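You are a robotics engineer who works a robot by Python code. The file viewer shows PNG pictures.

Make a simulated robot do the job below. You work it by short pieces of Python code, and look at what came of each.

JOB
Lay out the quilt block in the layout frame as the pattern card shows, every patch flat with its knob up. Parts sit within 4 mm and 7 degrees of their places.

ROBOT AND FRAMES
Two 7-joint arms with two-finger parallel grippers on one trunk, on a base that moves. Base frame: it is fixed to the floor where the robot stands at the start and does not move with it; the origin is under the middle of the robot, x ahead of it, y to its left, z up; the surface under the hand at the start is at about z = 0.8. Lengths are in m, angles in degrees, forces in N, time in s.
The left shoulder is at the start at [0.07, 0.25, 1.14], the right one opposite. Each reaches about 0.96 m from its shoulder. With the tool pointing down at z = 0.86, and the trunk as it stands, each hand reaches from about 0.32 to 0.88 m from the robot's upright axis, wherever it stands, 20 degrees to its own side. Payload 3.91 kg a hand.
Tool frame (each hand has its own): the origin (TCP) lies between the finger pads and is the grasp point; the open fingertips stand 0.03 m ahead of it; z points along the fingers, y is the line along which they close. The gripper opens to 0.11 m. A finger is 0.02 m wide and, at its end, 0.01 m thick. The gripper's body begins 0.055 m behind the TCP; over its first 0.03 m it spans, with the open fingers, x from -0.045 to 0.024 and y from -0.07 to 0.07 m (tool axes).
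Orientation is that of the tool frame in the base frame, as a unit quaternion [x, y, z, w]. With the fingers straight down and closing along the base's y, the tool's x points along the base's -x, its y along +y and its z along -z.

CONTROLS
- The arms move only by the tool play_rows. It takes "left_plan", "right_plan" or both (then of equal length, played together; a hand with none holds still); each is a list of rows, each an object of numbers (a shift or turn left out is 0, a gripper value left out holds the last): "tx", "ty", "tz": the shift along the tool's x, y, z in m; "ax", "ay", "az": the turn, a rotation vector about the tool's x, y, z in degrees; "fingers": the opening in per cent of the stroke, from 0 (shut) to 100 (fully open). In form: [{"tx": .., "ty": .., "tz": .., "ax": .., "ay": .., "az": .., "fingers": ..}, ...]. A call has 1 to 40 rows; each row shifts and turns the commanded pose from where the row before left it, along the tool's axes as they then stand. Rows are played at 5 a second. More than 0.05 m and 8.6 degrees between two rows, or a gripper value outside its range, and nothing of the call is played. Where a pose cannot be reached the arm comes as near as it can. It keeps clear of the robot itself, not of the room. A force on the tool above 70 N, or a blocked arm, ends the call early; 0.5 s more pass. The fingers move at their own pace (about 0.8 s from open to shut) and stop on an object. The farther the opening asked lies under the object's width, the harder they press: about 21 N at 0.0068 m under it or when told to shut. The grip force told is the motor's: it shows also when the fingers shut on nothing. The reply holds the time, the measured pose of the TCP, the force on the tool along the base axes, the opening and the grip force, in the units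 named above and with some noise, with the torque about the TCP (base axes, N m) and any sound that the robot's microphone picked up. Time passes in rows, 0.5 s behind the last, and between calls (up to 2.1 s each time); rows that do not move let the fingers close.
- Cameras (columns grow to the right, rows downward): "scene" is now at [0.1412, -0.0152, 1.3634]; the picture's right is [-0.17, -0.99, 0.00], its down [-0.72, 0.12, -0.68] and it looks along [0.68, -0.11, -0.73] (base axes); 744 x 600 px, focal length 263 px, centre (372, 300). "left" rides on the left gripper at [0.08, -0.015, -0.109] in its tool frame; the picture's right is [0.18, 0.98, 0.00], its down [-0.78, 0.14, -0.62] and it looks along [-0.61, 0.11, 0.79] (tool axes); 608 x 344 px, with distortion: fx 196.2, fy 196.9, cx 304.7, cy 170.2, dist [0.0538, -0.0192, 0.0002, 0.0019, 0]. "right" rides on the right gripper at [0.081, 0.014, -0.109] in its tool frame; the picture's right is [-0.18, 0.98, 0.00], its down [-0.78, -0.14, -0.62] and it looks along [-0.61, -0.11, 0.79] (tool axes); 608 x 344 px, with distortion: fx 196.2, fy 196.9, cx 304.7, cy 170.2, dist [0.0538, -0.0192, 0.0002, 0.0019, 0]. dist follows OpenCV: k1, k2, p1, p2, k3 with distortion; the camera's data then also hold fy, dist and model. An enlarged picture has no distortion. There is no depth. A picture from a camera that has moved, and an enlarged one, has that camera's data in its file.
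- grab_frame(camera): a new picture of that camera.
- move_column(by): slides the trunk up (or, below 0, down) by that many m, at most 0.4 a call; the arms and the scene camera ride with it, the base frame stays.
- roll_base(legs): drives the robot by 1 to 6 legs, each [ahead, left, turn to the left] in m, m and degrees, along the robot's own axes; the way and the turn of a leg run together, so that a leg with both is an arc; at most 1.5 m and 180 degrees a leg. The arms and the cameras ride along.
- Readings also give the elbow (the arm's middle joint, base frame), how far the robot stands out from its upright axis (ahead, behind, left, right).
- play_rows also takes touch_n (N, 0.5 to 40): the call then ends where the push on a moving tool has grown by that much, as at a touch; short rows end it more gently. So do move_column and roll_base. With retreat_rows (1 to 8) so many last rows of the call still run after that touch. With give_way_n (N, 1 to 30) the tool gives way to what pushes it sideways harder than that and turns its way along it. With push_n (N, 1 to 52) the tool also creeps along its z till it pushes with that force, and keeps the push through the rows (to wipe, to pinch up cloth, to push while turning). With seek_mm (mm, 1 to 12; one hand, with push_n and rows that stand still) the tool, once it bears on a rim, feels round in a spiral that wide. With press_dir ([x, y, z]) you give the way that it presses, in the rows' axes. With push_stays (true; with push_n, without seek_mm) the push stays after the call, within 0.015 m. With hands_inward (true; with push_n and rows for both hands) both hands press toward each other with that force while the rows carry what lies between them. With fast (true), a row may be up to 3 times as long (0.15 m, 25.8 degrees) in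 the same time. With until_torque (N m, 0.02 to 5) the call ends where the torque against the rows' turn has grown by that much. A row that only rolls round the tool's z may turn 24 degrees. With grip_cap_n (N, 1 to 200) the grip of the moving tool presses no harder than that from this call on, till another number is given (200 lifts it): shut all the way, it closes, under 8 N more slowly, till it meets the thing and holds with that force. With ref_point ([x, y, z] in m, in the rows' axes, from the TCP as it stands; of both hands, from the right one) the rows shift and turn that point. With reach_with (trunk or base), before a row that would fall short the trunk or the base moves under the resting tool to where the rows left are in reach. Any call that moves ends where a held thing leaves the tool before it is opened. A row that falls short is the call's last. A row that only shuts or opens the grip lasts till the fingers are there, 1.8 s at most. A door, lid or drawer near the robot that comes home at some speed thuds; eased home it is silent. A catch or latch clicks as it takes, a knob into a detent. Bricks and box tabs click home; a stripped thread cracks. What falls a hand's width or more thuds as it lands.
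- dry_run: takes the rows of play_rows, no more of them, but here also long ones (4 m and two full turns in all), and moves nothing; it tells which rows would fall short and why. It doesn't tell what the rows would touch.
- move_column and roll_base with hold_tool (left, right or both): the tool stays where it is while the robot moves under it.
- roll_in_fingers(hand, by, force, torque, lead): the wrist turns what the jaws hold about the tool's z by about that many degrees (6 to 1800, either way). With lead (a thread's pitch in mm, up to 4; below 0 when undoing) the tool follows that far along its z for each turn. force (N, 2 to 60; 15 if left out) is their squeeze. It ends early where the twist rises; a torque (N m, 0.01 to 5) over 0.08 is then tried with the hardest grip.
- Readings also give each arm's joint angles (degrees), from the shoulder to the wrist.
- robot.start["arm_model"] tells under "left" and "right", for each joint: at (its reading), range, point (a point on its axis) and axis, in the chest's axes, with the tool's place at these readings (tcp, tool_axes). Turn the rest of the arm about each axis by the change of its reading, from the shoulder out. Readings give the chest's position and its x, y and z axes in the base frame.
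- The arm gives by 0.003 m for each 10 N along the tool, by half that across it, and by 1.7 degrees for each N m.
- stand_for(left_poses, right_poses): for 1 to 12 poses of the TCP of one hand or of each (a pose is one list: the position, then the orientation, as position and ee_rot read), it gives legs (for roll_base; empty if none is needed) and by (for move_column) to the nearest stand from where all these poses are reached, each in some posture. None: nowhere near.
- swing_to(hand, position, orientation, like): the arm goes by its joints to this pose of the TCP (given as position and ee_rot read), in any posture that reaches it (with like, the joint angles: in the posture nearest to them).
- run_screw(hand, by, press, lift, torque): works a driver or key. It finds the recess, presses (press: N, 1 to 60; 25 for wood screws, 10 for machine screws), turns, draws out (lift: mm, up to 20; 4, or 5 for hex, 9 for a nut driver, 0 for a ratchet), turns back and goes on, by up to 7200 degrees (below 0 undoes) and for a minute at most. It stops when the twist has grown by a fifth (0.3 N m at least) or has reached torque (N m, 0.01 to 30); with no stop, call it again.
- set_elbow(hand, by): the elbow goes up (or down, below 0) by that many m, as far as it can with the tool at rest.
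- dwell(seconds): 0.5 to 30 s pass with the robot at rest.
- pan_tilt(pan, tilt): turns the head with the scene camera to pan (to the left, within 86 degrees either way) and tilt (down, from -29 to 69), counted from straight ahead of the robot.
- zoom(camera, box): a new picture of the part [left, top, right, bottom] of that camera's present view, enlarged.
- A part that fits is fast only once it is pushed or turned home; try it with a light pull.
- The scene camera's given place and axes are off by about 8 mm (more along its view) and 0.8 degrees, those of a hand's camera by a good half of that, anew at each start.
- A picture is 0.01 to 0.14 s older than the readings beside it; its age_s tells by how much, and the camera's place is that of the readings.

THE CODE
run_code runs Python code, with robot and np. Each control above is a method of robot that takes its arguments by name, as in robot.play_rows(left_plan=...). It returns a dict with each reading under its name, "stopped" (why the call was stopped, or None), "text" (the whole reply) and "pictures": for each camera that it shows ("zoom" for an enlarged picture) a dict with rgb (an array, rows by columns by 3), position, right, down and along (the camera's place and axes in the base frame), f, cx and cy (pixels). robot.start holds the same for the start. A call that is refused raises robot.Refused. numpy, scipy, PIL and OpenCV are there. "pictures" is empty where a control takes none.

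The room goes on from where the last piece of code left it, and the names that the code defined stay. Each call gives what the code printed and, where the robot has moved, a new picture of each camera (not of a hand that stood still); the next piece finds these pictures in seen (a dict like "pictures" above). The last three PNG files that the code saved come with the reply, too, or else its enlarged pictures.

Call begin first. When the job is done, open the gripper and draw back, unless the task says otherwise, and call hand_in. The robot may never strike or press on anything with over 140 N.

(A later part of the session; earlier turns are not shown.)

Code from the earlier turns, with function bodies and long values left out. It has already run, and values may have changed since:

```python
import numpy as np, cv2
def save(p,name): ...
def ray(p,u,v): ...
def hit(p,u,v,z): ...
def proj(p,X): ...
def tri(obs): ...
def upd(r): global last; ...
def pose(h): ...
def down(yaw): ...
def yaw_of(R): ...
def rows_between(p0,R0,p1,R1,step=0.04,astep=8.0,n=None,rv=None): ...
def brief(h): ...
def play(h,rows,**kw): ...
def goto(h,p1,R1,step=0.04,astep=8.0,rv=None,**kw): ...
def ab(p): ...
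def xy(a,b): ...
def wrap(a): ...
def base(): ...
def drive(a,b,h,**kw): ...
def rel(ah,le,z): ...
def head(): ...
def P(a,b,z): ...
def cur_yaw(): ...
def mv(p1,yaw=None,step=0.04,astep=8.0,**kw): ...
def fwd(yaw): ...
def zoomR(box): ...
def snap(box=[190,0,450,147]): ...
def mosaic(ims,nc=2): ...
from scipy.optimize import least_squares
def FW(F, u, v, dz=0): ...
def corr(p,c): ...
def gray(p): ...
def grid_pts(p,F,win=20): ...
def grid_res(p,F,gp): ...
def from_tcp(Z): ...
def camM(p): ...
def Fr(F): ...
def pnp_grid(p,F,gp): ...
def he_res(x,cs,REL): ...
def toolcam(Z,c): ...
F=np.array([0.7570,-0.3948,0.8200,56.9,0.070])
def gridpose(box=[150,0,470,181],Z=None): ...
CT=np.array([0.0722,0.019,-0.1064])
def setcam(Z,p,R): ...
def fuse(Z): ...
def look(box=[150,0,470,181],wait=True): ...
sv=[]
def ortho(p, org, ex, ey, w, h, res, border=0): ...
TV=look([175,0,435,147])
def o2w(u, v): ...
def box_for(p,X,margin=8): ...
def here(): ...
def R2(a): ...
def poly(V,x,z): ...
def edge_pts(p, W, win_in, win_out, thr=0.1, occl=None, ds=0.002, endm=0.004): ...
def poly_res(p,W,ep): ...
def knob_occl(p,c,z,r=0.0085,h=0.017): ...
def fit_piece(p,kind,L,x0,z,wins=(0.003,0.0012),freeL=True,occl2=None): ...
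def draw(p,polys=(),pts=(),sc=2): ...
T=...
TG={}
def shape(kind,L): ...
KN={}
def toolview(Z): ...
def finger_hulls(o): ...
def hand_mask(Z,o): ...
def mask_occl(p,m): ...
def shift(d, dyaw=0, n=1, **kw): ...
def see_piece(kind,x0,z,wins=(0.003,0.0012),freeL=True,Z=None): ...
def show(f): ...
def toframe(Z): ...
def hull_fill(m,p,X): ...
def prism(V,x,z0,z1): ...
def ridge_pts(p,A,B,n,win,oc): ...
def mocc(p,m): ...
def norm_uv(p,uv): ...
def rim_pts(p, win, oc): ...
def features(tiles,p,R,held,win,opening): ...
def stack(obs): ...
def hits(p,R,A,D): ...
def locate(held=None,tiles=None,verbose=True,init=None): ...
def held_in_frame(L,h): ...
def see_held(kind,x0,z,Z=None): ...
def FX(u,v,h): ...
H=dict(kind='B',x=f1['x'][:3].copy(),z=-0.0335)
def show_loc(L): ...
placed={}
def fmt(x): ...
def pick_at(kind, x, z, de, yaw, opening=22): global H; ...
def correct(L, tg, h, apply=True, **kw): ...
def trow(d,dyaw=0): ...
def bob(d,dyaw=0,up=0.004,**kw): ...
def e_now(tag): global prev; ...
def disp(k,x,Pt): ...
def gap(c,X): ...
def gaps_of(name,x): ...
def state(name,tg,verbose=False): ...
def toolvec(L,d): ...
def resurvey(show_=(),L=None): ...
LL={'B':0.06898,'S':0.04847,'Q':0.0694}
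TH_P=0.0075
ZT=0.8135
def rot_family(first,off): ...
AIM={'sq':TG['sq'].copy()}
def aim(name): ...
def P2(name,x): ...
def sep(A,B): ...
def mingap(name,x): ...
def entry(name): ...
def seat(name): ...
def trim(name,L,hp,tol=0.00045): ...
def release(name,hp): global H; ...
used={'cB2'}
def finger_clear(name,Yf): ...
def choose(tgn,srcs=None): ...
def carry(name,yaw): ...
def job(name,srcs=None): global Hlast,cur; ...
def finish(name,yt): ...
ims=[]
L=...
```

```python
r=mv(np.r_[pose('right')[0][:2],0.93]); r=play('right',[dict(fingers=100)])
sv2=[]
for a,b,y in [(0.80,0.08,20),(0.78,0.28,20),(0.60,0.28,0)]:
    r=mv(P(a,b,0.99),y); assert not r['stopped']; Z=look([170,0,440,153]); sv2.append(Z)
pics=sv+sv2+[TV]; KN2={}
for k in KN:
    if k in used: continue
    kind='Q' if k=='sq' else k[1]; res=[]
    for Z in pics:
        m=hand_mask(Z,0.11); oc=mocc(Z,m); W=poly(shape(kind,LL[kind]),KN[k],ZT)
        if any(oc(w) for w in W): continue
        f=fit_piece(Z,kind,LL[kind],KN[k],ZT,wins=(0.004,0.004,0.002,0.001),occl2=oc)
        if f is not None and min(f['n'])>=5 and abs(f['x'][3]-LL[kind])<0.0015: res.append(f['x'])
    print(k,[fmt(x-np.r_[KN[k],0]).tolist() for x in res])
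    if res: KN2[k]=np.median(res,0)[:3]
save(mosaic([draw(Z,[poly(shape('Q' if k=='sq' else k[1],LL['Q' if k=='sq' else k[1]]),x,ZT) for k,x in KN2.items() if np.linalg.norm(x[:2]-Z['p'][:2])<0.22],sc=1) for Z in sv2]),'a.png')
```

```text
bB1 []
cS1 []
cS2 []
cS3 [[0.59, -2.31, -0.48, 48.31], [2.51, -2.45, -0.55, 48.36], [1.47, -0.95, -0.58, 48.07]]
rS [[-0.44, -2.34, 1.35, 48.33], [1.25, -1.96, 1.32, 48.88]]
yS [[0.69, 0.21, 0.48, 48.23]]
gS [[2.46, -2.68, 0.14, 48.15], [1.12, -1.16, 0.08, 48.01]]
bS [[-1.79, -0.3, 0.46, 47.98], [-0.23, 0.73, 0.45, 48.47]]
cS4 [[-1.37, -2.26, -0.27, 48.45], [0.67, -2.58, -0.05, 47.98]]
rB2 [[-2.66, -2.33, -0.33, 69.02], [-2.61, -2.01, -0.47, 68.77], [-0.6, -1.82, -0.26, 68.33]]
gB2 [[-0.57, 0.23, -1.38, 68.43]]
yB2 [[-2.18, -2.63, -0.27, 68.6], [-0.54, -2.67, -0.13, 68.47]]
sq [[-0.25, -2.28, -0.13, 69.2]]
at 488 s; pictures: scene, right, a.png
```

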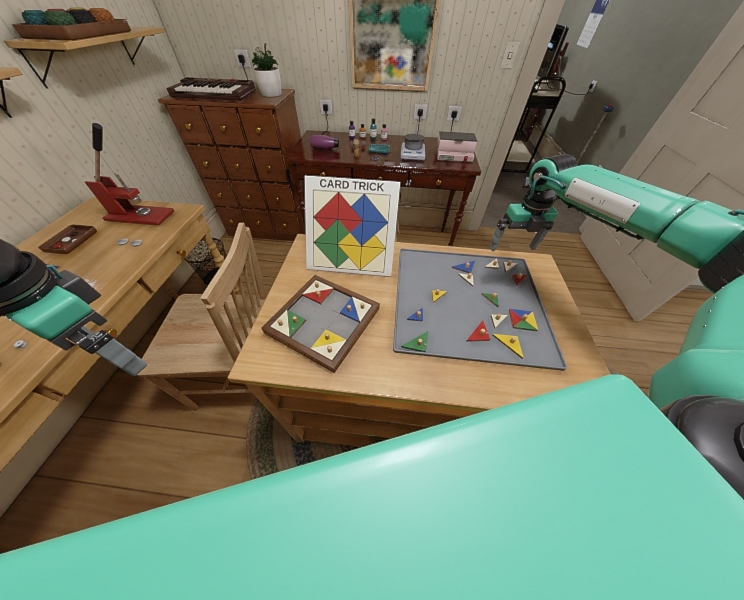

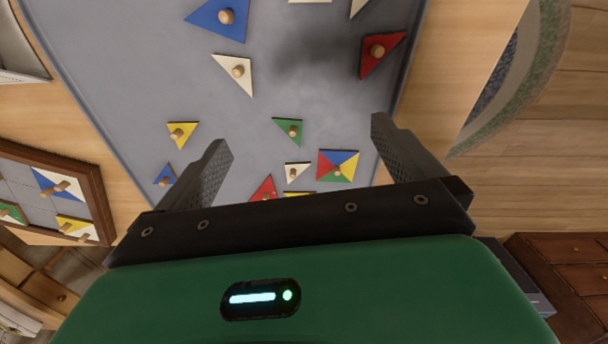

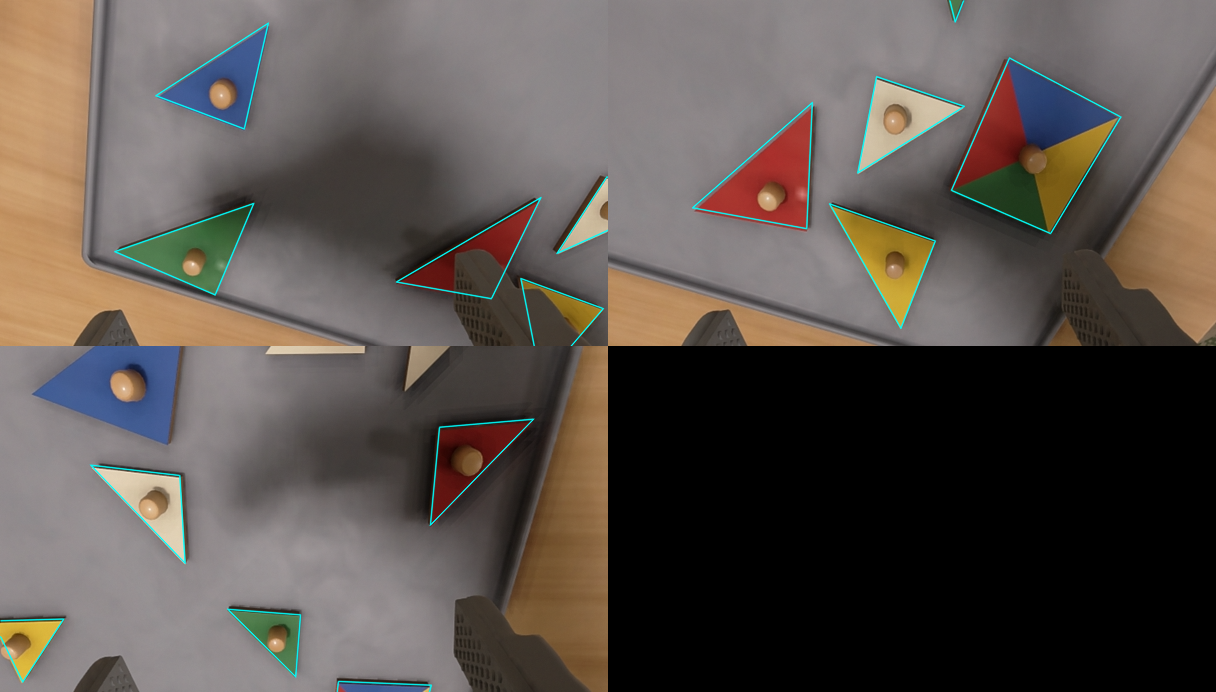

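```python
r=mv(P(0.53,0.28,0.98),0); assert not r['stopped']; Z=look([190,0,420,130]); oc=mocc(Z,hand_mask(Z,0.11))
for k in ('bB1','cS1','cS2'):
    f=fit_piece(Z,k[1],LL[k[1]],KN[k]+[0.002,-0.002,0],ZT,wins=(0.004,0.004,0.002,0.001),occl2=oc); print(k,fmt(f['x']-np.r_[KN[k],0]),f['n'],f['rms']); KN2[k]=f['x'][:3]
save(draw(Z,[poly(shape(k[1],LL[k[1]]),KN2[k],ZT) for k in ('bB1','cS1','cS2')],sc=1),'c.png')
KN.update(KN2)
edge_pts.__defaults__=(0.10,None,0.001,0.002)
r=play('right',[dict(fingers=22)])
L=job('cT'); save(show_loc(L),'a.png'); save(mosaic([show(Hlast['f']),show(Hlast['f2'])],1),'b.png')
```

```text
bB1 [ 3.26 -2.68 -0.63 68.59] [28, 43, 28] 0.025993451194936786
cS1 [ 2.57 -3.   -0.09 48.35] [18, 28, 18] 0.04052512600731975
cS2 [ 1.83 -2.21  0.44 48.49] [18, 24, 18] 0.024994093189758027
== cT from cS4 de 0 yaws 39 147 finger clearance 36.2
 hover [-0.06 -1.51  0.04 48.16] -> [  0.41  -1.64   0.04 -55.05] expected z -54.0 [21, 6, 21] 0.008
 low [  0.24   0.57   0.05 -34.  ] [12, 0, 10] 0.012
 gripped [  0.11  -0.28   0.06 -33.82] [9, 2, 16] 0.008 open 0.0107
 lifted [ -0.21  -0.13   0.28 -33.12] [7, 3, 17] 0.022 open 0.0107
 loc [ 0.19 89.14 69.2 ] yaw 90.23 tilt [0.24 0.61] vs reading [-0.5 -1.2 -0.7] [ 0.04 -0.04  0.03] n 635 inl 0.87 rms 0.080
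  err [ 1.37 -0.1   0.29 27.88]
 entry [-0.75 -0.8   0.  ] gap there 1.37
 loc [-0.93 88.48 53.12] yaw 89.74 tilt [0.34 0.62] vs reading [ 0.1 -0.8 -0.3] [ 0.16 -0.01  0.02] n 596 inl 0.87 rms 0.072
  err [ 0.3  -0.75 -0.2  11.8 ] mingap 1.02 n 596 inl 0.87 F [-0.3, 0.6, -0.4]
STOPPED: stopped in row 9 (right hand): the force on the tool changed by as much as was asked; the commanded pose now lies on the row's line, as far along as the tool got
  err [-0.63 -0.48 -0.2  -0.37] mingap 0.79 n 577 inl 0.86 F [-0.3, 0.2, -0.1]
  err [ 0.07 -0.14 -0.2  -0.35] mingap 0.37 n 575 inl 0.87 F [-0.7, -0.1, -0.3]
   rTL seen at [-0.73  0.47  1.25] change [-0.17  0.31  0.6 ] n 110 med 0.217
   bTR seen at [0.39 0.05 0.38] change [ 0.52 -0.6   0.03] n 115 med 0.065
   cT seen at [ 0.03 -0.01 -0.21] change [-0.04 -0.32 -0.01] n 47 med 0.043
at 513 s; pictures: scene, right, c.png, a.png, b.png
```

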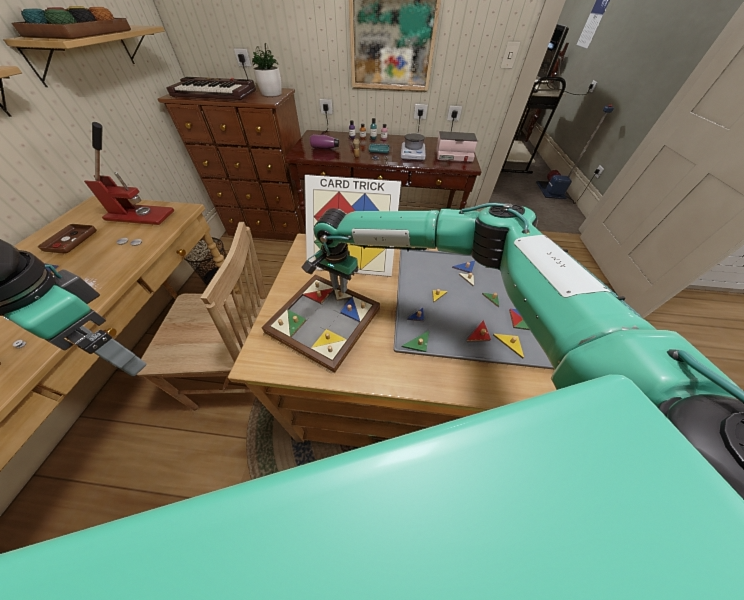

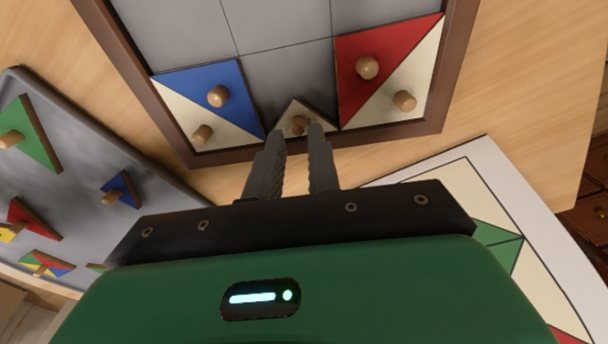

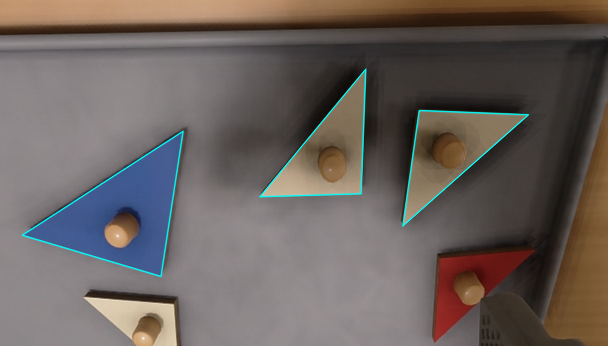

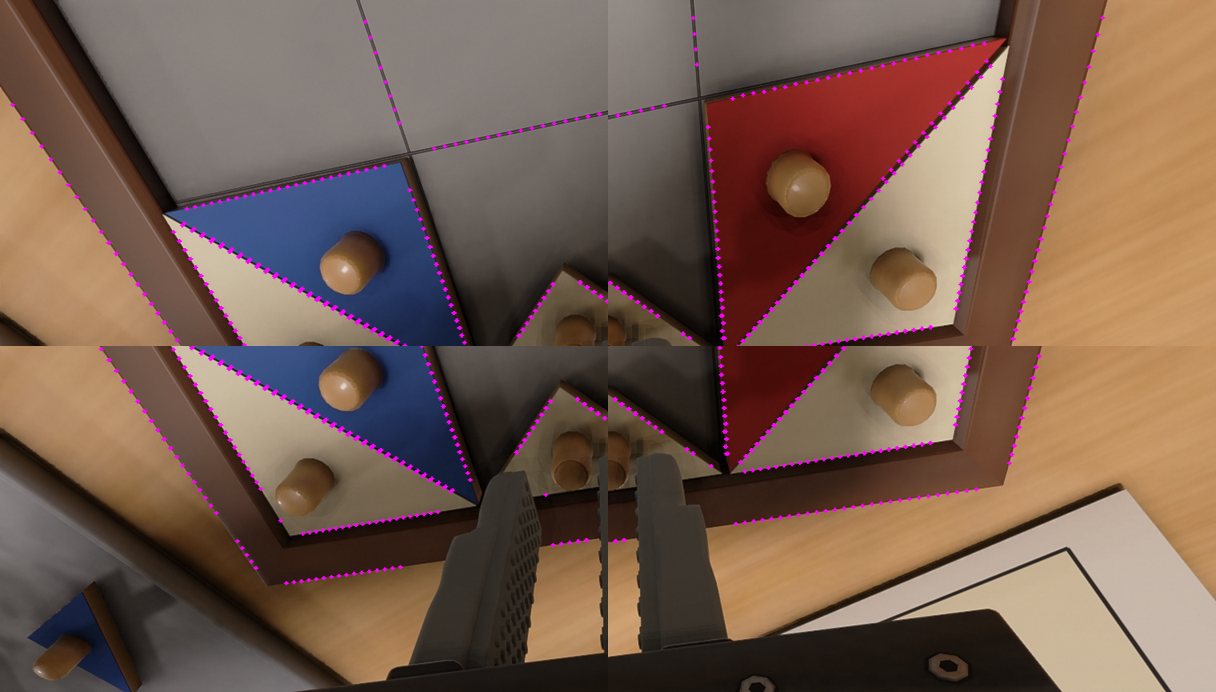

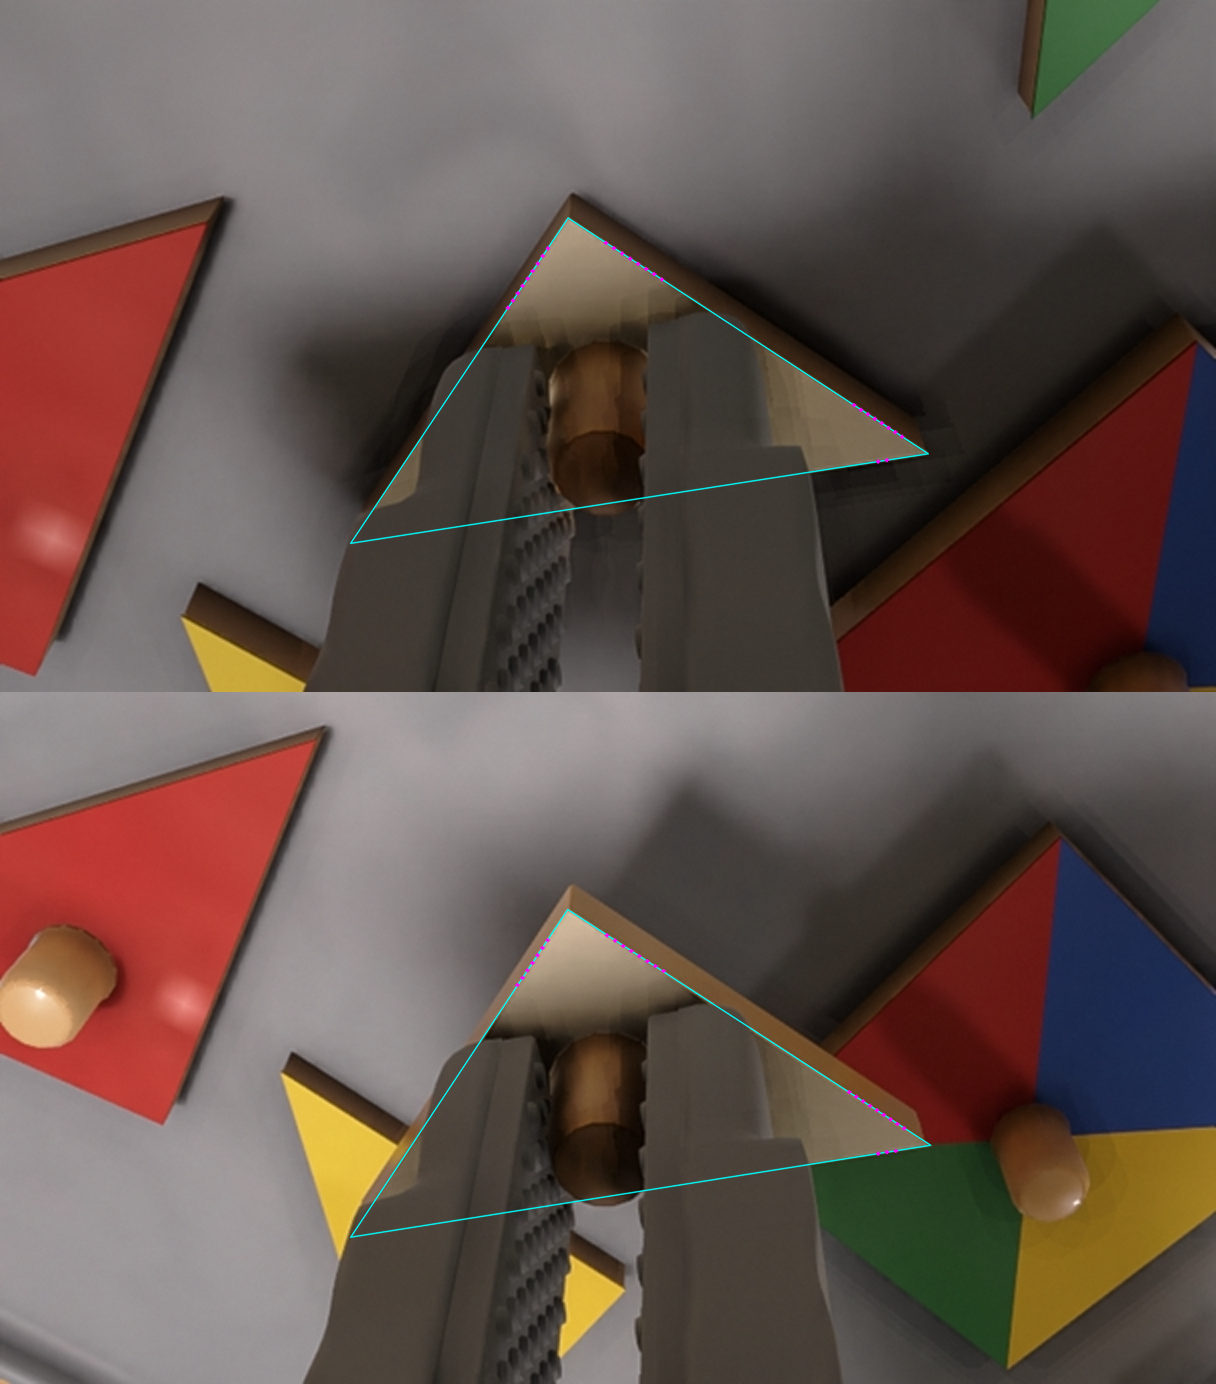

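```python
def overview(yaws=(147,),z=0.135):
    global OV
    p,R=pose('right')
    if p[2]<0.9: mv(np.r_[p[:2],0.92])
    play('right',[dict(fingers=100)]); OV=[]
    for y in yaws:
        r=mv(FX(0,0,z+0.03)+0.005*fwd(y),y); assert not r['stopped']
        tl=[look([205,0,315,62])]+[look(b,False) for b in ([305,0,415,62],[205,55,315,117],[305,55,415,117],[205,105,315,167],[305,105,415,167],[130,0,240,62],[385,0,495,62])]
        L=locate(None,tiles=tl); OV.append(L)
    return OV
def ortho_frame(L,res=0.00022,h=TH_P):
    n=int(0.25/res); out=np.zeros((n,n,3),np.uint8)
    for Z in L['tiles'][::-1]:
        q=dict(Z); im=ortho(q,[-0.125,0.125,h],[1,0,0],[0,-1,0],n,n,res); q['rgb']=np.full_like(Z['rgb'],255); q['rgb'][:3]=0;q['rgb'][-3:]=0;q['rgb'][:,:3]=0;q['rgb'][:,-3:]=0
        m=ortho(q,[-0.125,0.125,h],[1,0,0],[0,-1,0],n,n,res)[...,0]>250; out[m]=im[m]
    return out
def joint_fit(OV,freez=False):
    res={}
    for k in placed:
        V=shape(T[k][1],LL[T[k][1]]); x0=placed[k]; parts=[(L,L['tag']==k) for L in OV]
        if sum(m.sum() for L,m in parts)<20: continue
        def f(x):
            W=poly(V*(1+x[3]),x,0)[:,:2]; E=np.roll(W,-1,0)-W; N=np.c_[E[:,1],-E[:,0]]; N/=np.linalg.norm(N,axis=1)[:,None]; o=[]
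            for L,m in parts:
                if not m.any(): continue
                A=L['A'][m].copy(); A[:,2]=TH_P+x[4]; X=hits(L['p'],L['R'],A,L['D'][m])[:,:2]; kk=L['K'][m]; o.append(((X-W[kk])*N[kk]).sum(1)*1000)
            return np.r_[np.concatenate(o),(x[:3]-x0)*[30,30,0.02],x[3]*10,x[4]*(30 if freez else 1e5)]
        x=np.r_[x0,0,0]
        for fs in (0.4,0.1): x=least_squares(f,x,loss='cauchy',f_scale=fs,x_scale=[1e-3,1e-3,1,1e-2,1e-3]).x
        res[k]=x; print('%-4s off'%k,fmt(x[:3]-TG[k]),'change',fmt(x[:3]-x0),'size %.2f%%'%(100*x[3]),'dz %.2f'%(x[4]*1000),'n',len(f(x))-5,'med %.3f'%np.median(abs(f(x))))
    return res
OV=overview((147,-33)); res=joint_fit(OV,True); save(ortho_frame(OV[0]),'a.png')
```

```text
loc [ -1.42   5.22 164.  ] yaw 89.67 tilt [ 0.15 -0.14] vs reading [-0.7 -1.8  0.3] [-0.02 -0.22 -0.03] n 902 inl 0.87 rms 0.093
 loc [ -0.7   -4.9  167.08] yaw -90.02 tilt [-0.17  0.16] vs reading [ 0.4 -0.2 -0.1] [-0.02  0.1  -0.04] n 861 inl 0.83 rms 0.086
cTL  off [-0.8   0.55 -0.01] change [ 0.05 -0.1  -0.05] size -0.40% dz 0.17 n 139 med 0.012
cTR  off [0.28 0.25 0.33] change [-0.03 -0.31 -0.03] size -0.35% dz 0.27 n 116 med 0.011
cBL  off [-0.84 -0.4   0.05] change [ 0.21 -0.09  0.02] size -0.28% dz 0.04 n 115 med 0.009
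cBR  off [0.33 0.01 0.08] change [-0.35  0.28 -0.04] size -0.85% dz 0.64 n 138 med 0.008
rTL  off [-0.65 -0.04  0.48] change [ 0.07 -0.51 -0.77] size -0.63% dz 0.37 n 193 med 0.040
bTR  off [0.18 0.25 0.37] change [-0.22  0.2  -0.  ] size -0.43% dz 0.12 n 138 med 0.022
yBR  off [ 0.68 -0.22  0.11] change [-0.07 -0.24 -0.04] size -0.58% dz 0.19 n 197 med 0.040
gBL  off [-0.05 -0.35 -0.07] change [ 0.21  0.09 -0.  ] size -0.25% dz -0.07 n 138 med 0.029
cT   off [-0.03 -0.09 -0.13] change [-0.06 -0.08  0.08] size -0.35% dz 0.12 n 61 med 0.010
at 522 s; pictures: scene, right, a.png
```

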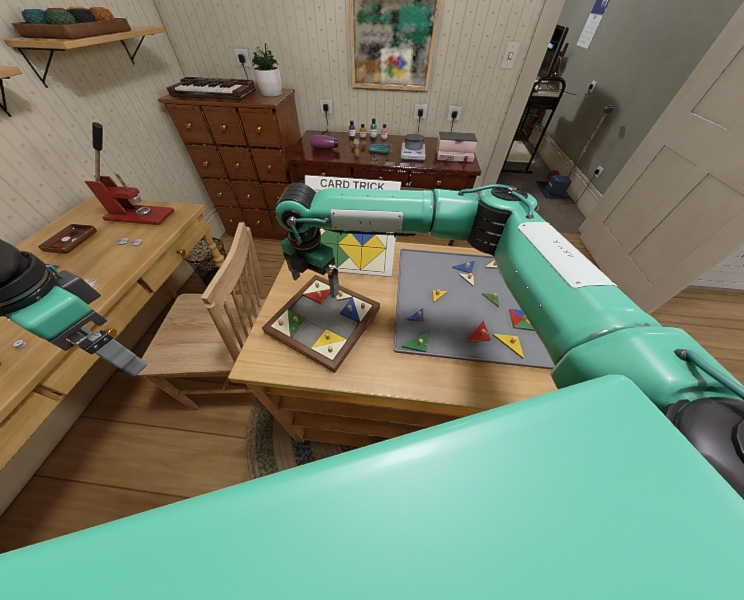

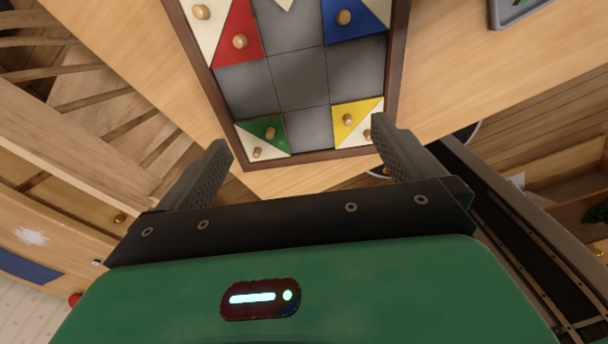

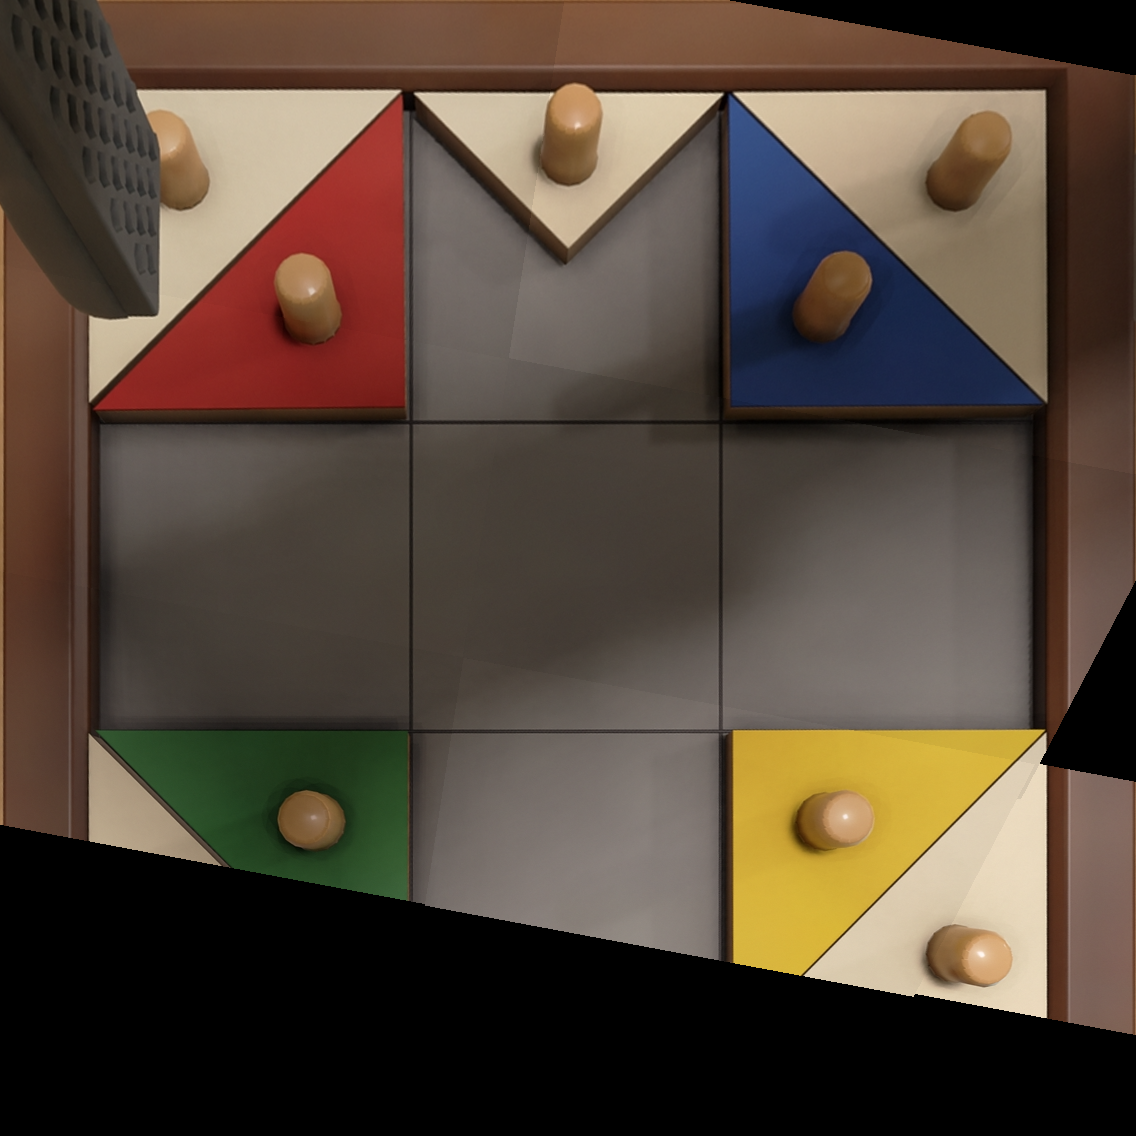

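```python
for k,x in res.items(): placed[k]=x[:3].copy()
def resurvey(show_=(),L=None):
    if L is None: L=locate(None,verbose=False)
    X=hits(L['p'],L['R'],L['A'],L['D'])[:,:2]
    for k in list(placed):
        m=L['tag']==k; kk=L['K'][m]
        if m.sum()<15 or sum((kk==e).sum()>=5 for e in set(kk))<2: continue
        V=shape(T[k][1],LL[T[k][1]])*0.997; x0=placed[k]
        def f(x):
            W=poly(V,x,0)[:,:2]; E=np.roll(W,-1,0)-W; N=np.c_[E[:,1],-E[:,0]]; N/=np.linalg.norm(N,axis=1)[:,None]
            return np.r_[((X[m]-W[kk])*N[kk]).sum(1)*1000,(x-x0)*[300,300,0.2]]
        x=x0
        for fs in (0.4,0.1): x=least_squares(f,x,loss='cauchy',f_scale=fs,x_scale=[1e-3,1e-3,1]).x
        med=np.median(abs(f(x))); good=med<0.08 and (k in show_ or sum((kk==e).sum()>=8 for e in set(kk))>=3)
        if k in show_ or (np.hypot(*(x-x0)[:2])>0.0004): print('  ',k,'seen at',fmt(x-TG[k]),'change',fmt(x-x0),'n',m.sum(),'med %.3f'%med,'kept' if good else 'ignored')
        if good: placed[k]=(x+x0)/2 if np.hypot(*(x-x0)[:2])<0.0004 else x
    return L
def thumb(L): return mosaic([cv2.resize(show(Hlast['f2']),(608,346),interpolation=cv2.INTER_AREA),cv2.resize(mosaic(L['tiles']),(608,346),interpolation=cv2.INTER_AREA)])
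def jobs(ns):
    ims=[]
    for n in ns:
        L=job(n); ims.append(thumb(L)); save(mosaic(ims,1),'a.png')
r=play('right',[dict(fingers=22)])
jobs(('cR','cBo','cL'))
```

```text
== cR from cS2 de 0 yaws 32 57 finger clearance 36.4
 hover [-0.27  1.05 -0.02 48.18] -> [  0.17   0.94  -0.02 -53.92] expected z -53.0 [21, 5, 22] 0.019
 low [ -0.59  -0.31  -0.16 -32.93] [11, 1, 11] 0.025
 gripped [ -0.85  -0.11  -0.37 -33.03] [10, 3, 17] 0.023 open 0.0108
 lifted [ -0.72  -0.1    0.37 -32.69] [9, 3, 18] 0.026 open 0.0108
 loc [89.47  0.65 69.23] yaw -0.19 tilt [0.21 0.2 ] vs reading [-0.9 -0.3  0.7] [-0.07 -0.18  0.02] n 649 inl 0.87 rms 0.102
  err [-1.21  0.41 -0.57 28.7 ]
 entry [-0.55  0.25  0.  ] gap there 1.34
 loc [90.74 -0.12 51.82] yaw 0.64 tilt [0.2  0.06] vs reading [-1.3 -1.  -0.1] [-0.   -0.1   0.02] n 603 inl 0.88 rms 0.096
  err [ 0.06 -0.45  0.27 11.29] mingap 1.01 n 603 inl 0.88 F [0.9, 0.3, 0.5]
STOPPED: stopped in row 9 (right hand): the force on the tool changed by as much as was asked; the commanded pose now lies on the row's line, as far along as the tool got
  err [-0.36 -0.15  0.26  0.06] mingap 1.31 n 579 inl 0.90 F [0.0, -0.1, -0.1]
  err [ 0.2   0.22 -0.24  0.54] mingap 0.01 n 583 inl 0.89 F [-0.4, 0.6, -1.0]
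   cBR seen at [ 0.72 -0.3   0.08] change [ 0.39 -0.31  0.  ] n 112 med 0.039 kept
   cR seen at [0.49 0.19 0.19] change [-0.16 -0.03  0.43] n 48 med 0.032 kept
== cBo from cS3 de 0 yaws -61 -33 finger clearance 36.5
 hover [ 1.4   0.55  0.01 48.58] -> [  1.23   0.59   0.01 -55.67] expected z -56.0 [21, 4, 21] 0.022
 low [  1.13  -0.48   0.13 -34.31] [11, 1, 5] 0.017
 gripped [ -0.09  -0.31   0.6  -32.93] [8, 3, 15] 0.033 open 0.0106
 lifted [ -2.29  -0.59   0.59 -29.37] [10, 3, 18] 0.033 open 0.0106
 loc [  1.37 -87.9   68.47] yaw -90.12 tilt [-0.   -0.59] vs reading [-1.   1.1 -0.4] [-0.12  0.05  0.03] n 640 inl 0.95 rms 0.079
  err [ 0.81  1.55  0.48 28.03]
 entry [0.25 0.8  0.  ] gap there 1.38
 loc [  0.83 -90.12  52.31] yaw -90.11 tilt [-0.   -0.61] vs reading [-0.4  0.5  0.3] [-0.1   0.08 -0.04] n 603 inl 0.97 rms 0.081
  err [ 0.27 -0.67  0.48 11.88] mingap 0.64 n 603 inl 0.97 F [-0.4, -0.3, -0.5]
  err [-0.2  -0.08 -0.02 11.37] mingap 1.18 n 593 inl 0.96 F [-0.4, 0.2, -0.4]
STOPPED: stopped in row 9 (right hand): the force on the tool changed by as much as was asked; the commanded pose now lies on the row's line, as far along as the tool got
  err [ 0.23 -0.16 -0.02 -0.1 ] mingap 1.33 n 576 inl 0.99 F [-0.1, 0.6, -0.1]
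  err [-0.59  0.4  -0.02  0.35] mingap 0.54 n 573 inl 0.99 F [-0.1, 0.7, 0.2]
STOPPED: stopped in row 4 (right hand): the force on the tool changed by as much as was asked; the commanded pose now lies on the row's line, as far along as the tool got
  err [ 0.    0.78 -0.03 -0.14] mingap 1.12 n 574 inl 0.99 F [0.1, -0.3, 1.3]
  err [ 0.21 -0.18 -0.02 -0.06] mingap 0.16 n 576 inl 0.98 F [0.5, -0.7, 0.2]
   cBo seen at [ 0.47 -0.22 -0.74] change [ 0.26  0.41 -0.72] n 52 med 0.040 kept
== cL from cS1 de 315 yaws -99 -78 finger clearance 38.0
 hover [  0.06  -1.87 -44.86  48.36] -> [  0.22  -1.92 -44.86 -52.55] expected z -52.2 [41, 24, 8] 0.018
 low [  0.41   0.33 314.63 -34.  ] [28, 13, 0] 0.022
 gripped [  1.08  -0.41 313.65 -34.  ] [36, 11, 0] 0.109 open 0.0108
 lifted [  1.12   0.2  314.61 -34.  ] [41, 9, 0] 0.020 open 0.0108
 loc [-88.46   0.42  69.61] yaw -135.20 tilt [ 0.34 -0.09] vs reading [ 1.2 -0.4 -0.2] [-0.04  0.12 -0.08] n 592 inl 0.97 rms 0.075
  err [ 0.89  0.4  -1.55 28.1 ]
 entry [ 0.3 -0.5  0. ] gap there 0.88
 loc [-88.46   0.64  53.27] yaw -133.56 tilt [ 0.13 -0.1 ] vs reading [ 0.9 -0.3  0. ] [ 0.02  0.25 -0.  ] n 535 inl 0.96 rms 0.074
  err [ 0.78  0.57  0.1  11.77] mingap 0.54 n 535 inl 0.96 F [-0.2, 0.8, -0.6]
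STOPPED: stopped in row 9 (right hand): the force on the tool changed by as much as was asked; the commanded pose now lies on the row's line, as far along as the tool got
  err [0.1  0.22 0.1  0.29] mingap 0.89 n 494 inl 0.98 F [0.5, 0.0, 1.0]
  err [ 0.16 -0.12  0.11  0.29] mingap 0.44 n 489 inl 0.99 F [-0.7, -0.2, 0.9]
   cL seen at [   0.17   -0.03 -358.68] change [0.47 0.08 1.21] n 57 med 0.049 kept
at 612 s; pictures: scene, right, a.png
```

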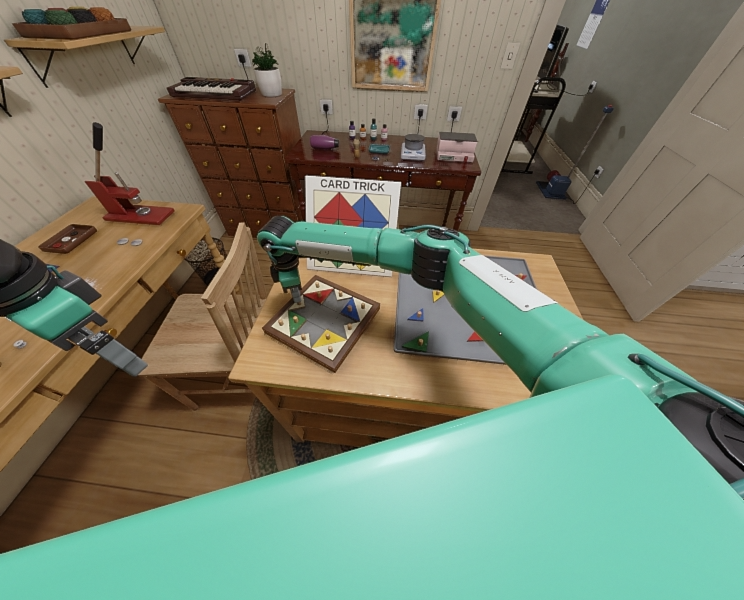

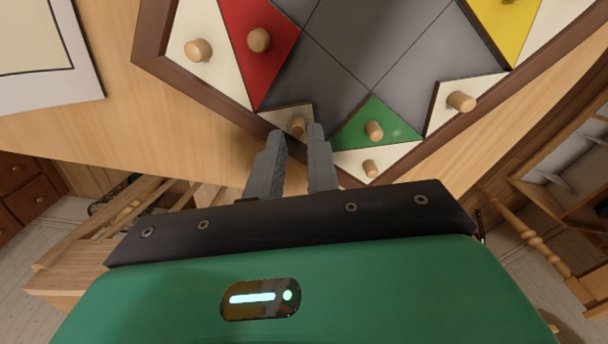

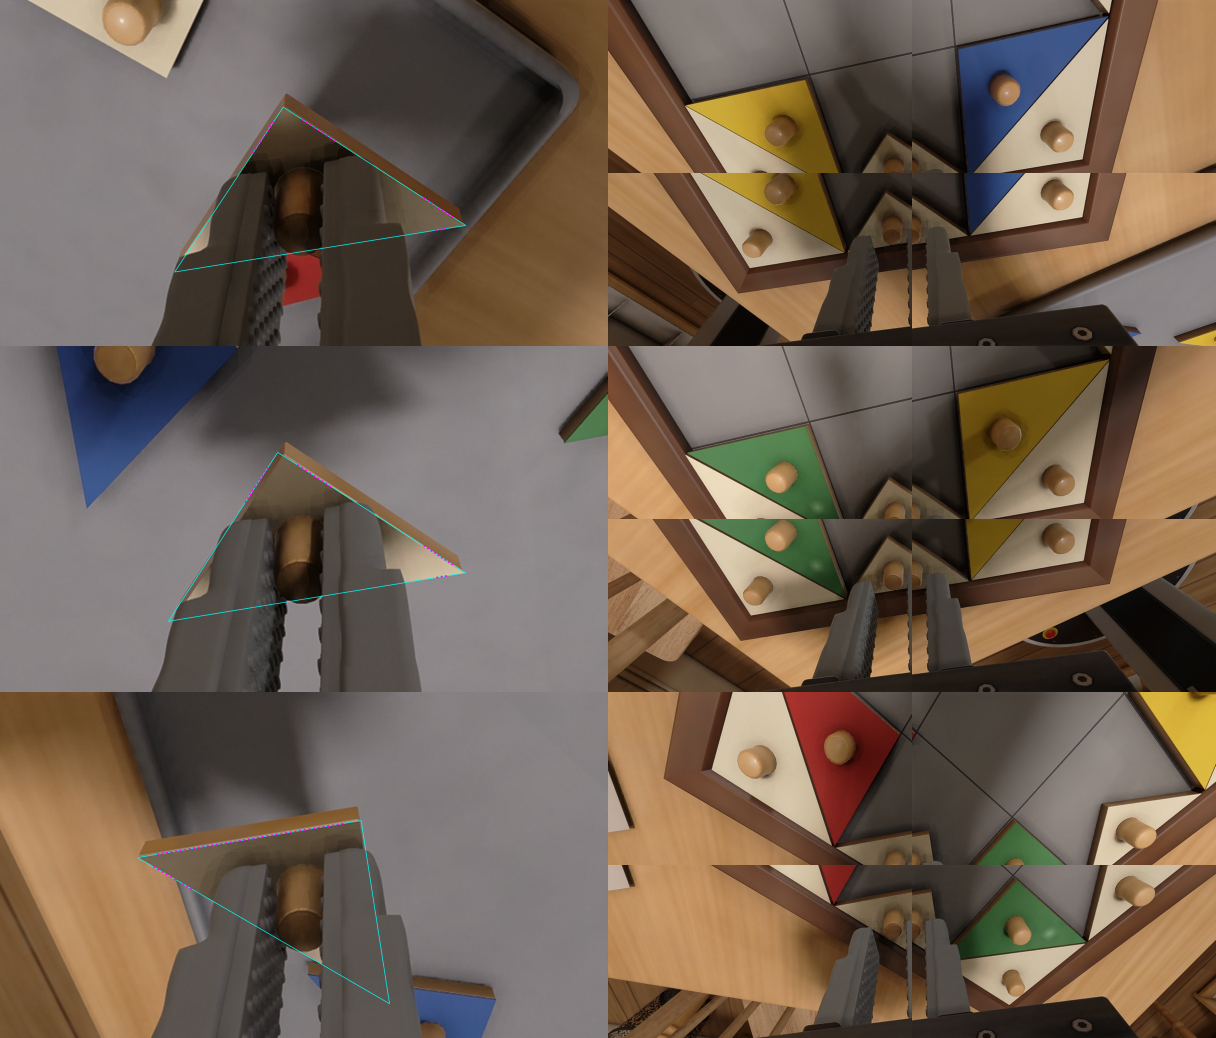

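```python
for k in placed: placed[k][2]=TG[k][2]+wrap(placed[k][2]-TG[k][2])
OV=overview((-33,57,147)); res=joint_fit(OV,False); save(ortho_frame(OV[1]),'a.png')
```

```text
loc [  2.35  -5.05 165.53] yaw -90.07 tilt [-0.44 -0.1 ] vs reading [ 1.  -0.7  0.6] [-0.01  0.12 -0.14] n 1040 inl 0.97 rms 0.077
 loc [  6.19  -1.47 165.81] yaw -0.34 tilt [ 0.34 -0.17] vs reading [-1.  -0.8  0.2] [-0.19 -0.08 -0.01] n 1033 inl 0.90 rms 0.085
 loc [ -0.9    3.43 165.59] yaw 89.68 tilt [ 0.27 -0.1 ] vs reading [-0.5 -0.8 -0.2] [-0.02  0.05  0.03] n 1057 inl 0.95 rms 0.084
cTL  off [-0.82  0.59  0.01] change [-0.02  0.04  0.06] size -0.22% dz 0.00 n 165 med 0.022
cTR  off [0.36 0.28 0.32] change [ 0.07  0.02 -0.02] size -0.33% dz 0.00 n 174 med 0.022
cBL  off [-0.78 -0.45  0.1 ] change [ 0.08 -0.04  0.04] size -0.19% dz 0.00 n 198 med 0.021
cBR  off [ 0.61 -0.28  0.14] change [-0.03  0.05  0.03] size -0.36% dz 0.00 n 226 med 0.043
rTL  off [-0.7  -0.06  0.51] change [-0.03 -0.    0.06] size -0.26% dz 0.00 n 230 med 0.044
bTR  off [0.27 0.19 0.37] change [ 0.11 -0.07 -0.01] size -0.46% dz 0.00 n 226 med 0.036
yBR  off [ 0.8  -0.23  0.12] change [ 0.12 -0.02  0.01] size -0.65% dz 0.00 n 289 med 0.040
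gBL  off [ 0.04 -0.39 -0.09] change [-0.01  0.08  0.03] size -0.31% dz 0.00 n 230 med 0.040
cT   off [ 0.03 -0.07 -0.21] change [ 0.06  0.02 -0.08] size -0.43% dz -0.00 n 136 med 0.025
cR   off [0.56 0.24 0.27] change [-0.01  0.03  0.3 ] size -0.43% dz 0.00 n 194 med 0.030
cBo  off [ 0.47 -0.33 -0.57] change [ 0.09 -0.05  0.11] size -0.40% dz 0.00 n 129 med 0.014
cL   off [ 0.08 -0.17  0.95] change [-0.09 -0.13 -0.37] size -0.22% dz -0.00 n 142 med 0.018
at 623 s; pictures: scene, right, a.png
```

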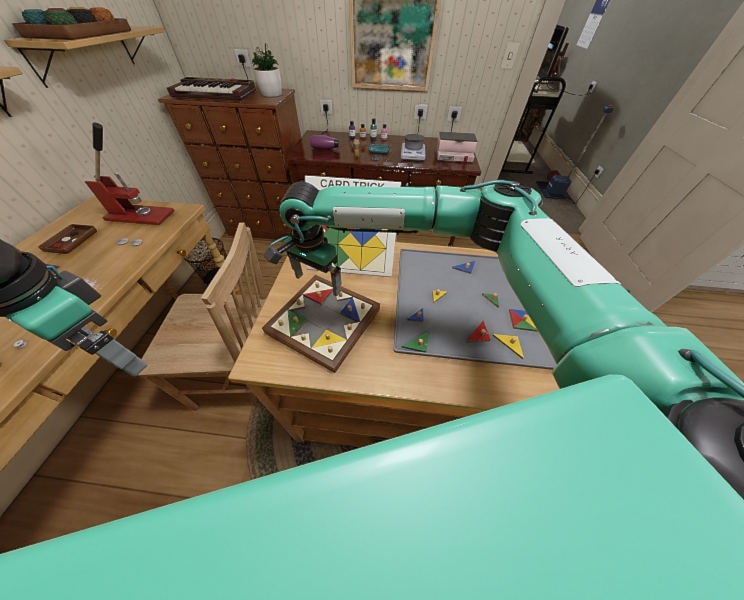

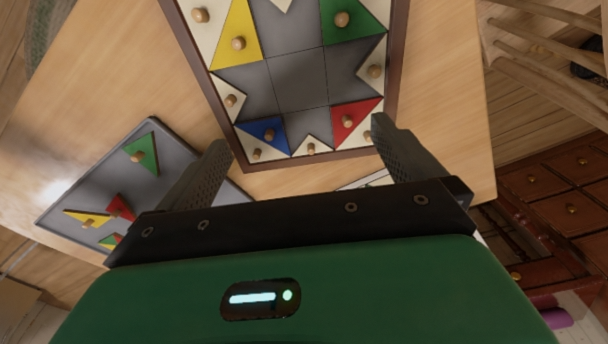

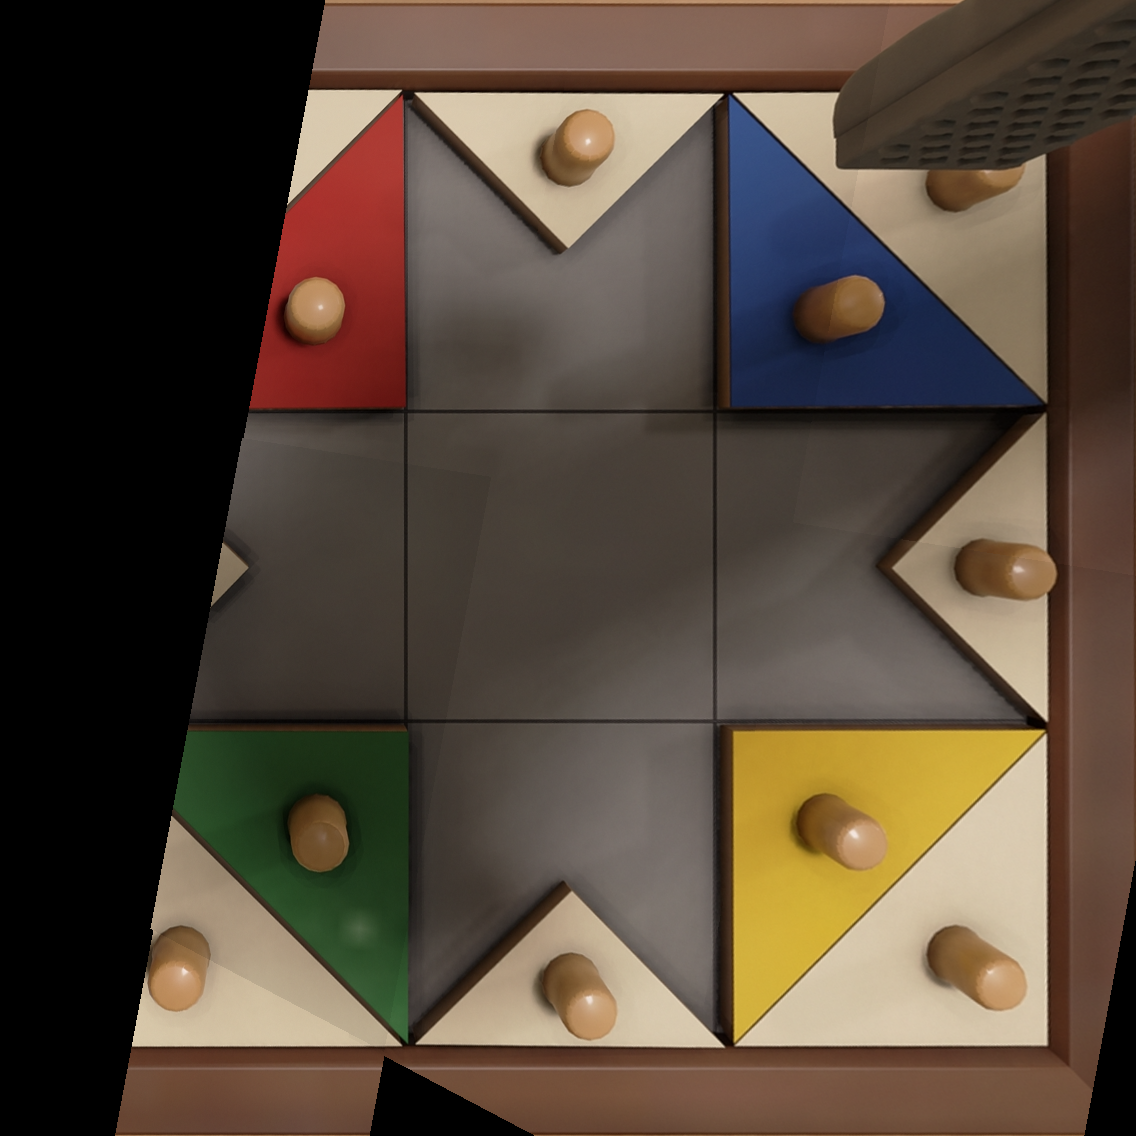

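```python
for k,x in res.items(): placed[k]=x[:3].copy()
def aim(name):
    tg=AIM[name]; best=None
    for du in np.arange(-1.2,1.21,0.1):
        for dv in np.arange(-1.2,1.21,0.1):
            x=tg+[du/1000,dv/1000,0]; sc=3*min(mingap(name,x),0.35)-np.hypot(du,dv)
            if best is None or sc>best[0]: best=(sc,x)
    return best[1]
def entry(name):
    tg=aim(name); best=None
    for du in np.arange(-4,4.1,0.25):
        for dv in np.arange(-4,4.1,0.25):
            x=tg+[du/1000,dv/1000,0]; sc=min(mingap(name,x),1.6)-0.05*np.hypot(du,dv)
            if best is None or sc>best[0]: best=(sc,x)
    return best[1]
def choose(tgn,srcs=None):
    col,kind=T[tgn][:2]; best=None
    if srcs is None: srcs=[s for s in KN if s not in used and (s=='sq' if kind=='Q' else s[:2]==col+kind)]
    for src in srcs:
        x=KN[src]; cp=42+110*(x[0]-0.705)-150*(x[1]-0.038); ct=78.5+170*(FX(*TG[tgn][:2],0)[0]-0.757)
        for de in range(0,360,5):
            yp=[y for y in x[2]-de+360*np.arange(-2,3) if abs(y-cp)<=152]
            yt=[y for y in TG[tgn][2]+F[3]-de+360*np.arange(-2,3) if abs(y-ct)<=155]
            if not(yp and yt): continue
            Yf=yt[0]-F[3]; cam=TG[tgn][:2]-0.072*fwd(Yf)[:2]
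            c=0.02*min(abs(wrap(de+10))+(50 if kind=='S' else 15),abs(wrap(de-180)))+100*max(0,abs(cam).max()-0.095)+2*max(0,3.4-finger_clear(tgn,Yf))+0.001*abs(yp[0]-yt[0])
            if best is None or c<best[0]: best=(c,src,de,yp[0],yt[0],finger_clear(tgn,Yf))
    return best[1:]
def set_depth(z):
    o=np.array([-CT[0],CT[1],-CT[2]]); X=np.r_[H['x'][:2],H['z']]; X=o+(X-o)*(z-o[2])/(X[2]-o[2]); H['x'][:2]=X[:2]; H['z']=X[2]
def finish(name,yt):
    f1,f2=H['f'],H['f2']
    if f2['rms']<0.7*f1['rms'] and min(f2['n'])>=min(5,min(f1['n'])) and abs(f2['xz'][3]-f1['xz'][3])<0.0015: H['x']=f2['xz'][:3].copy(); H['z']=f2['xz'][3]; print(' using the lifted fit')
    set_depth(0.6*(H['z']+0.0003)+0.4*-0.0337); print(' in hand',fmt(np.r_[H['x'],H['z']]))
    carry(name,yt); L,hp=seat(name); L,hp=trim(name,L,hp); L=release(name,hp); return L
for n in ('bT','yR','gBo','rL'): print(n,choose(n),fmt(aim(n)-TG[n]),fmt(entry(n)-TG[n]),mingap(n,aim(n)),mingap(n,entry(n)))
r=play('right',[dict(fingers=22)])
jobs(('bT',))
```

```text
bT ('bS', 195, np.float64(20.735760696873342), np.float64(222.1), np.float64(8.06442499785361)) [0.25 0.4  0.  ] [-1.25 -3.1   0.  ] 0.30142039692709205 1.7264020394664596
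yR ('yS', 200, np.float64(196.98404159122583), np.float64(127.1), np.float64(9.692486014952625)) [ 0.6  -0.35  0.  ] [-1.65  0.9   0.  ] 0.37831675446713814 1.6304997448900738
gBo ('gS', 180, np.float64(120.6758668451956), np.float64(57.099999999999994), np.float64(4.005772810757378)) [-0.15 -0.6   0.  ] [1.1  2.15 0.  ] 0.3808623982471532 1.5914095543054854
rL ('rS', 180, np.float64(-140.60792330498614), np.float64(-32.900000000000006), np.float64(3.6767691090830645)) [ 0.2  -0.25  0.  ] [ 3.2 -1.5  0. ] 0.36744538824855233 1.6298807648388245
== bT from bS de 195 yaws 21 222 finger clearance 8.1
 hover [   1.14   -0.85 -164.81   48.68] -> [   0.82   -0.77 -164.81  -53.63] expected z -54.3 [18, 62, 5] 0.012
 low [  0.81   0.59 195.22 -34.  ] [9, 43, 0] 0.015
 gripped [  0.15  -0.27 195.36 -32.74] [18, 53, 3] 0.015 open 0.0105
 lifted [  0.26  -0.24 195.37 -32.99] [18, 52, 3] 0.013 open 0.0105
 in hand [  0.25  -0.3  195.36 -32.94]
 loc [21.54 67.23 68.56] yaw 164.92 tilt [-0.17 -0.15] vs reading [ 0.9 -0.9 -0.3] [ 0.21  0.01 -0.06] n 657 inl 0.89 rms 0.095
  err [ 2.03  0.6   0.28 28.12]
 entry [-1.25 -3.1   0.  ] gap there 1.73
 loc [18.37 67.42 52.9 ] yaw 164.90 tilt [-0.14 -0.12] vs reading [ 1.7 -1.5  0.4] [ 0.26  0.02 -0.03] n 506 inl 0.90 rms 0.097
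  err [-1.14  0.81  0.27 12.45] mingap 0.19 n 506 inl 0.90 F [0.0, -0.1, 0.8]
  err [ 0.32 -0.55 -0.25 11.54] mingap 1.36 n 505 inl 0.87 F [-0.2, -0.2, 0.5]
STOPPED: stopped in row 9 (right hand): the force on the tool changed by as much as was asked; the commanded pose now lies on the row's line, as far along as the tool got
  err [ 0.15 -0.85  0.21  0.34] mingap 1.81 n 400 inl 0.90 F [-1.0, -1.0, 0.4]
  err [ 0.2   0.67 -0.23  0.52] mingap -0.03 n 382 inl 0.85 F [-0.5, 0.2, 0.2]
  err [-0.41 -0.48  0.31  0.21] mingap 0.17 n 384 inl 0.88 F [0.2, -0.6, 0.5]
  err [-0.05  0.17 -0.2   0.3 ] mingap 0.24 n 385 inl 0.87 F [0.1, -0.2, 0.0]
   bT seen at [-0.23  0.73  0.01] change [-0.43  0.17  0.2 ] n 70 med 0.046 kept
at 657 s; pictures: scene, right, a.png
```

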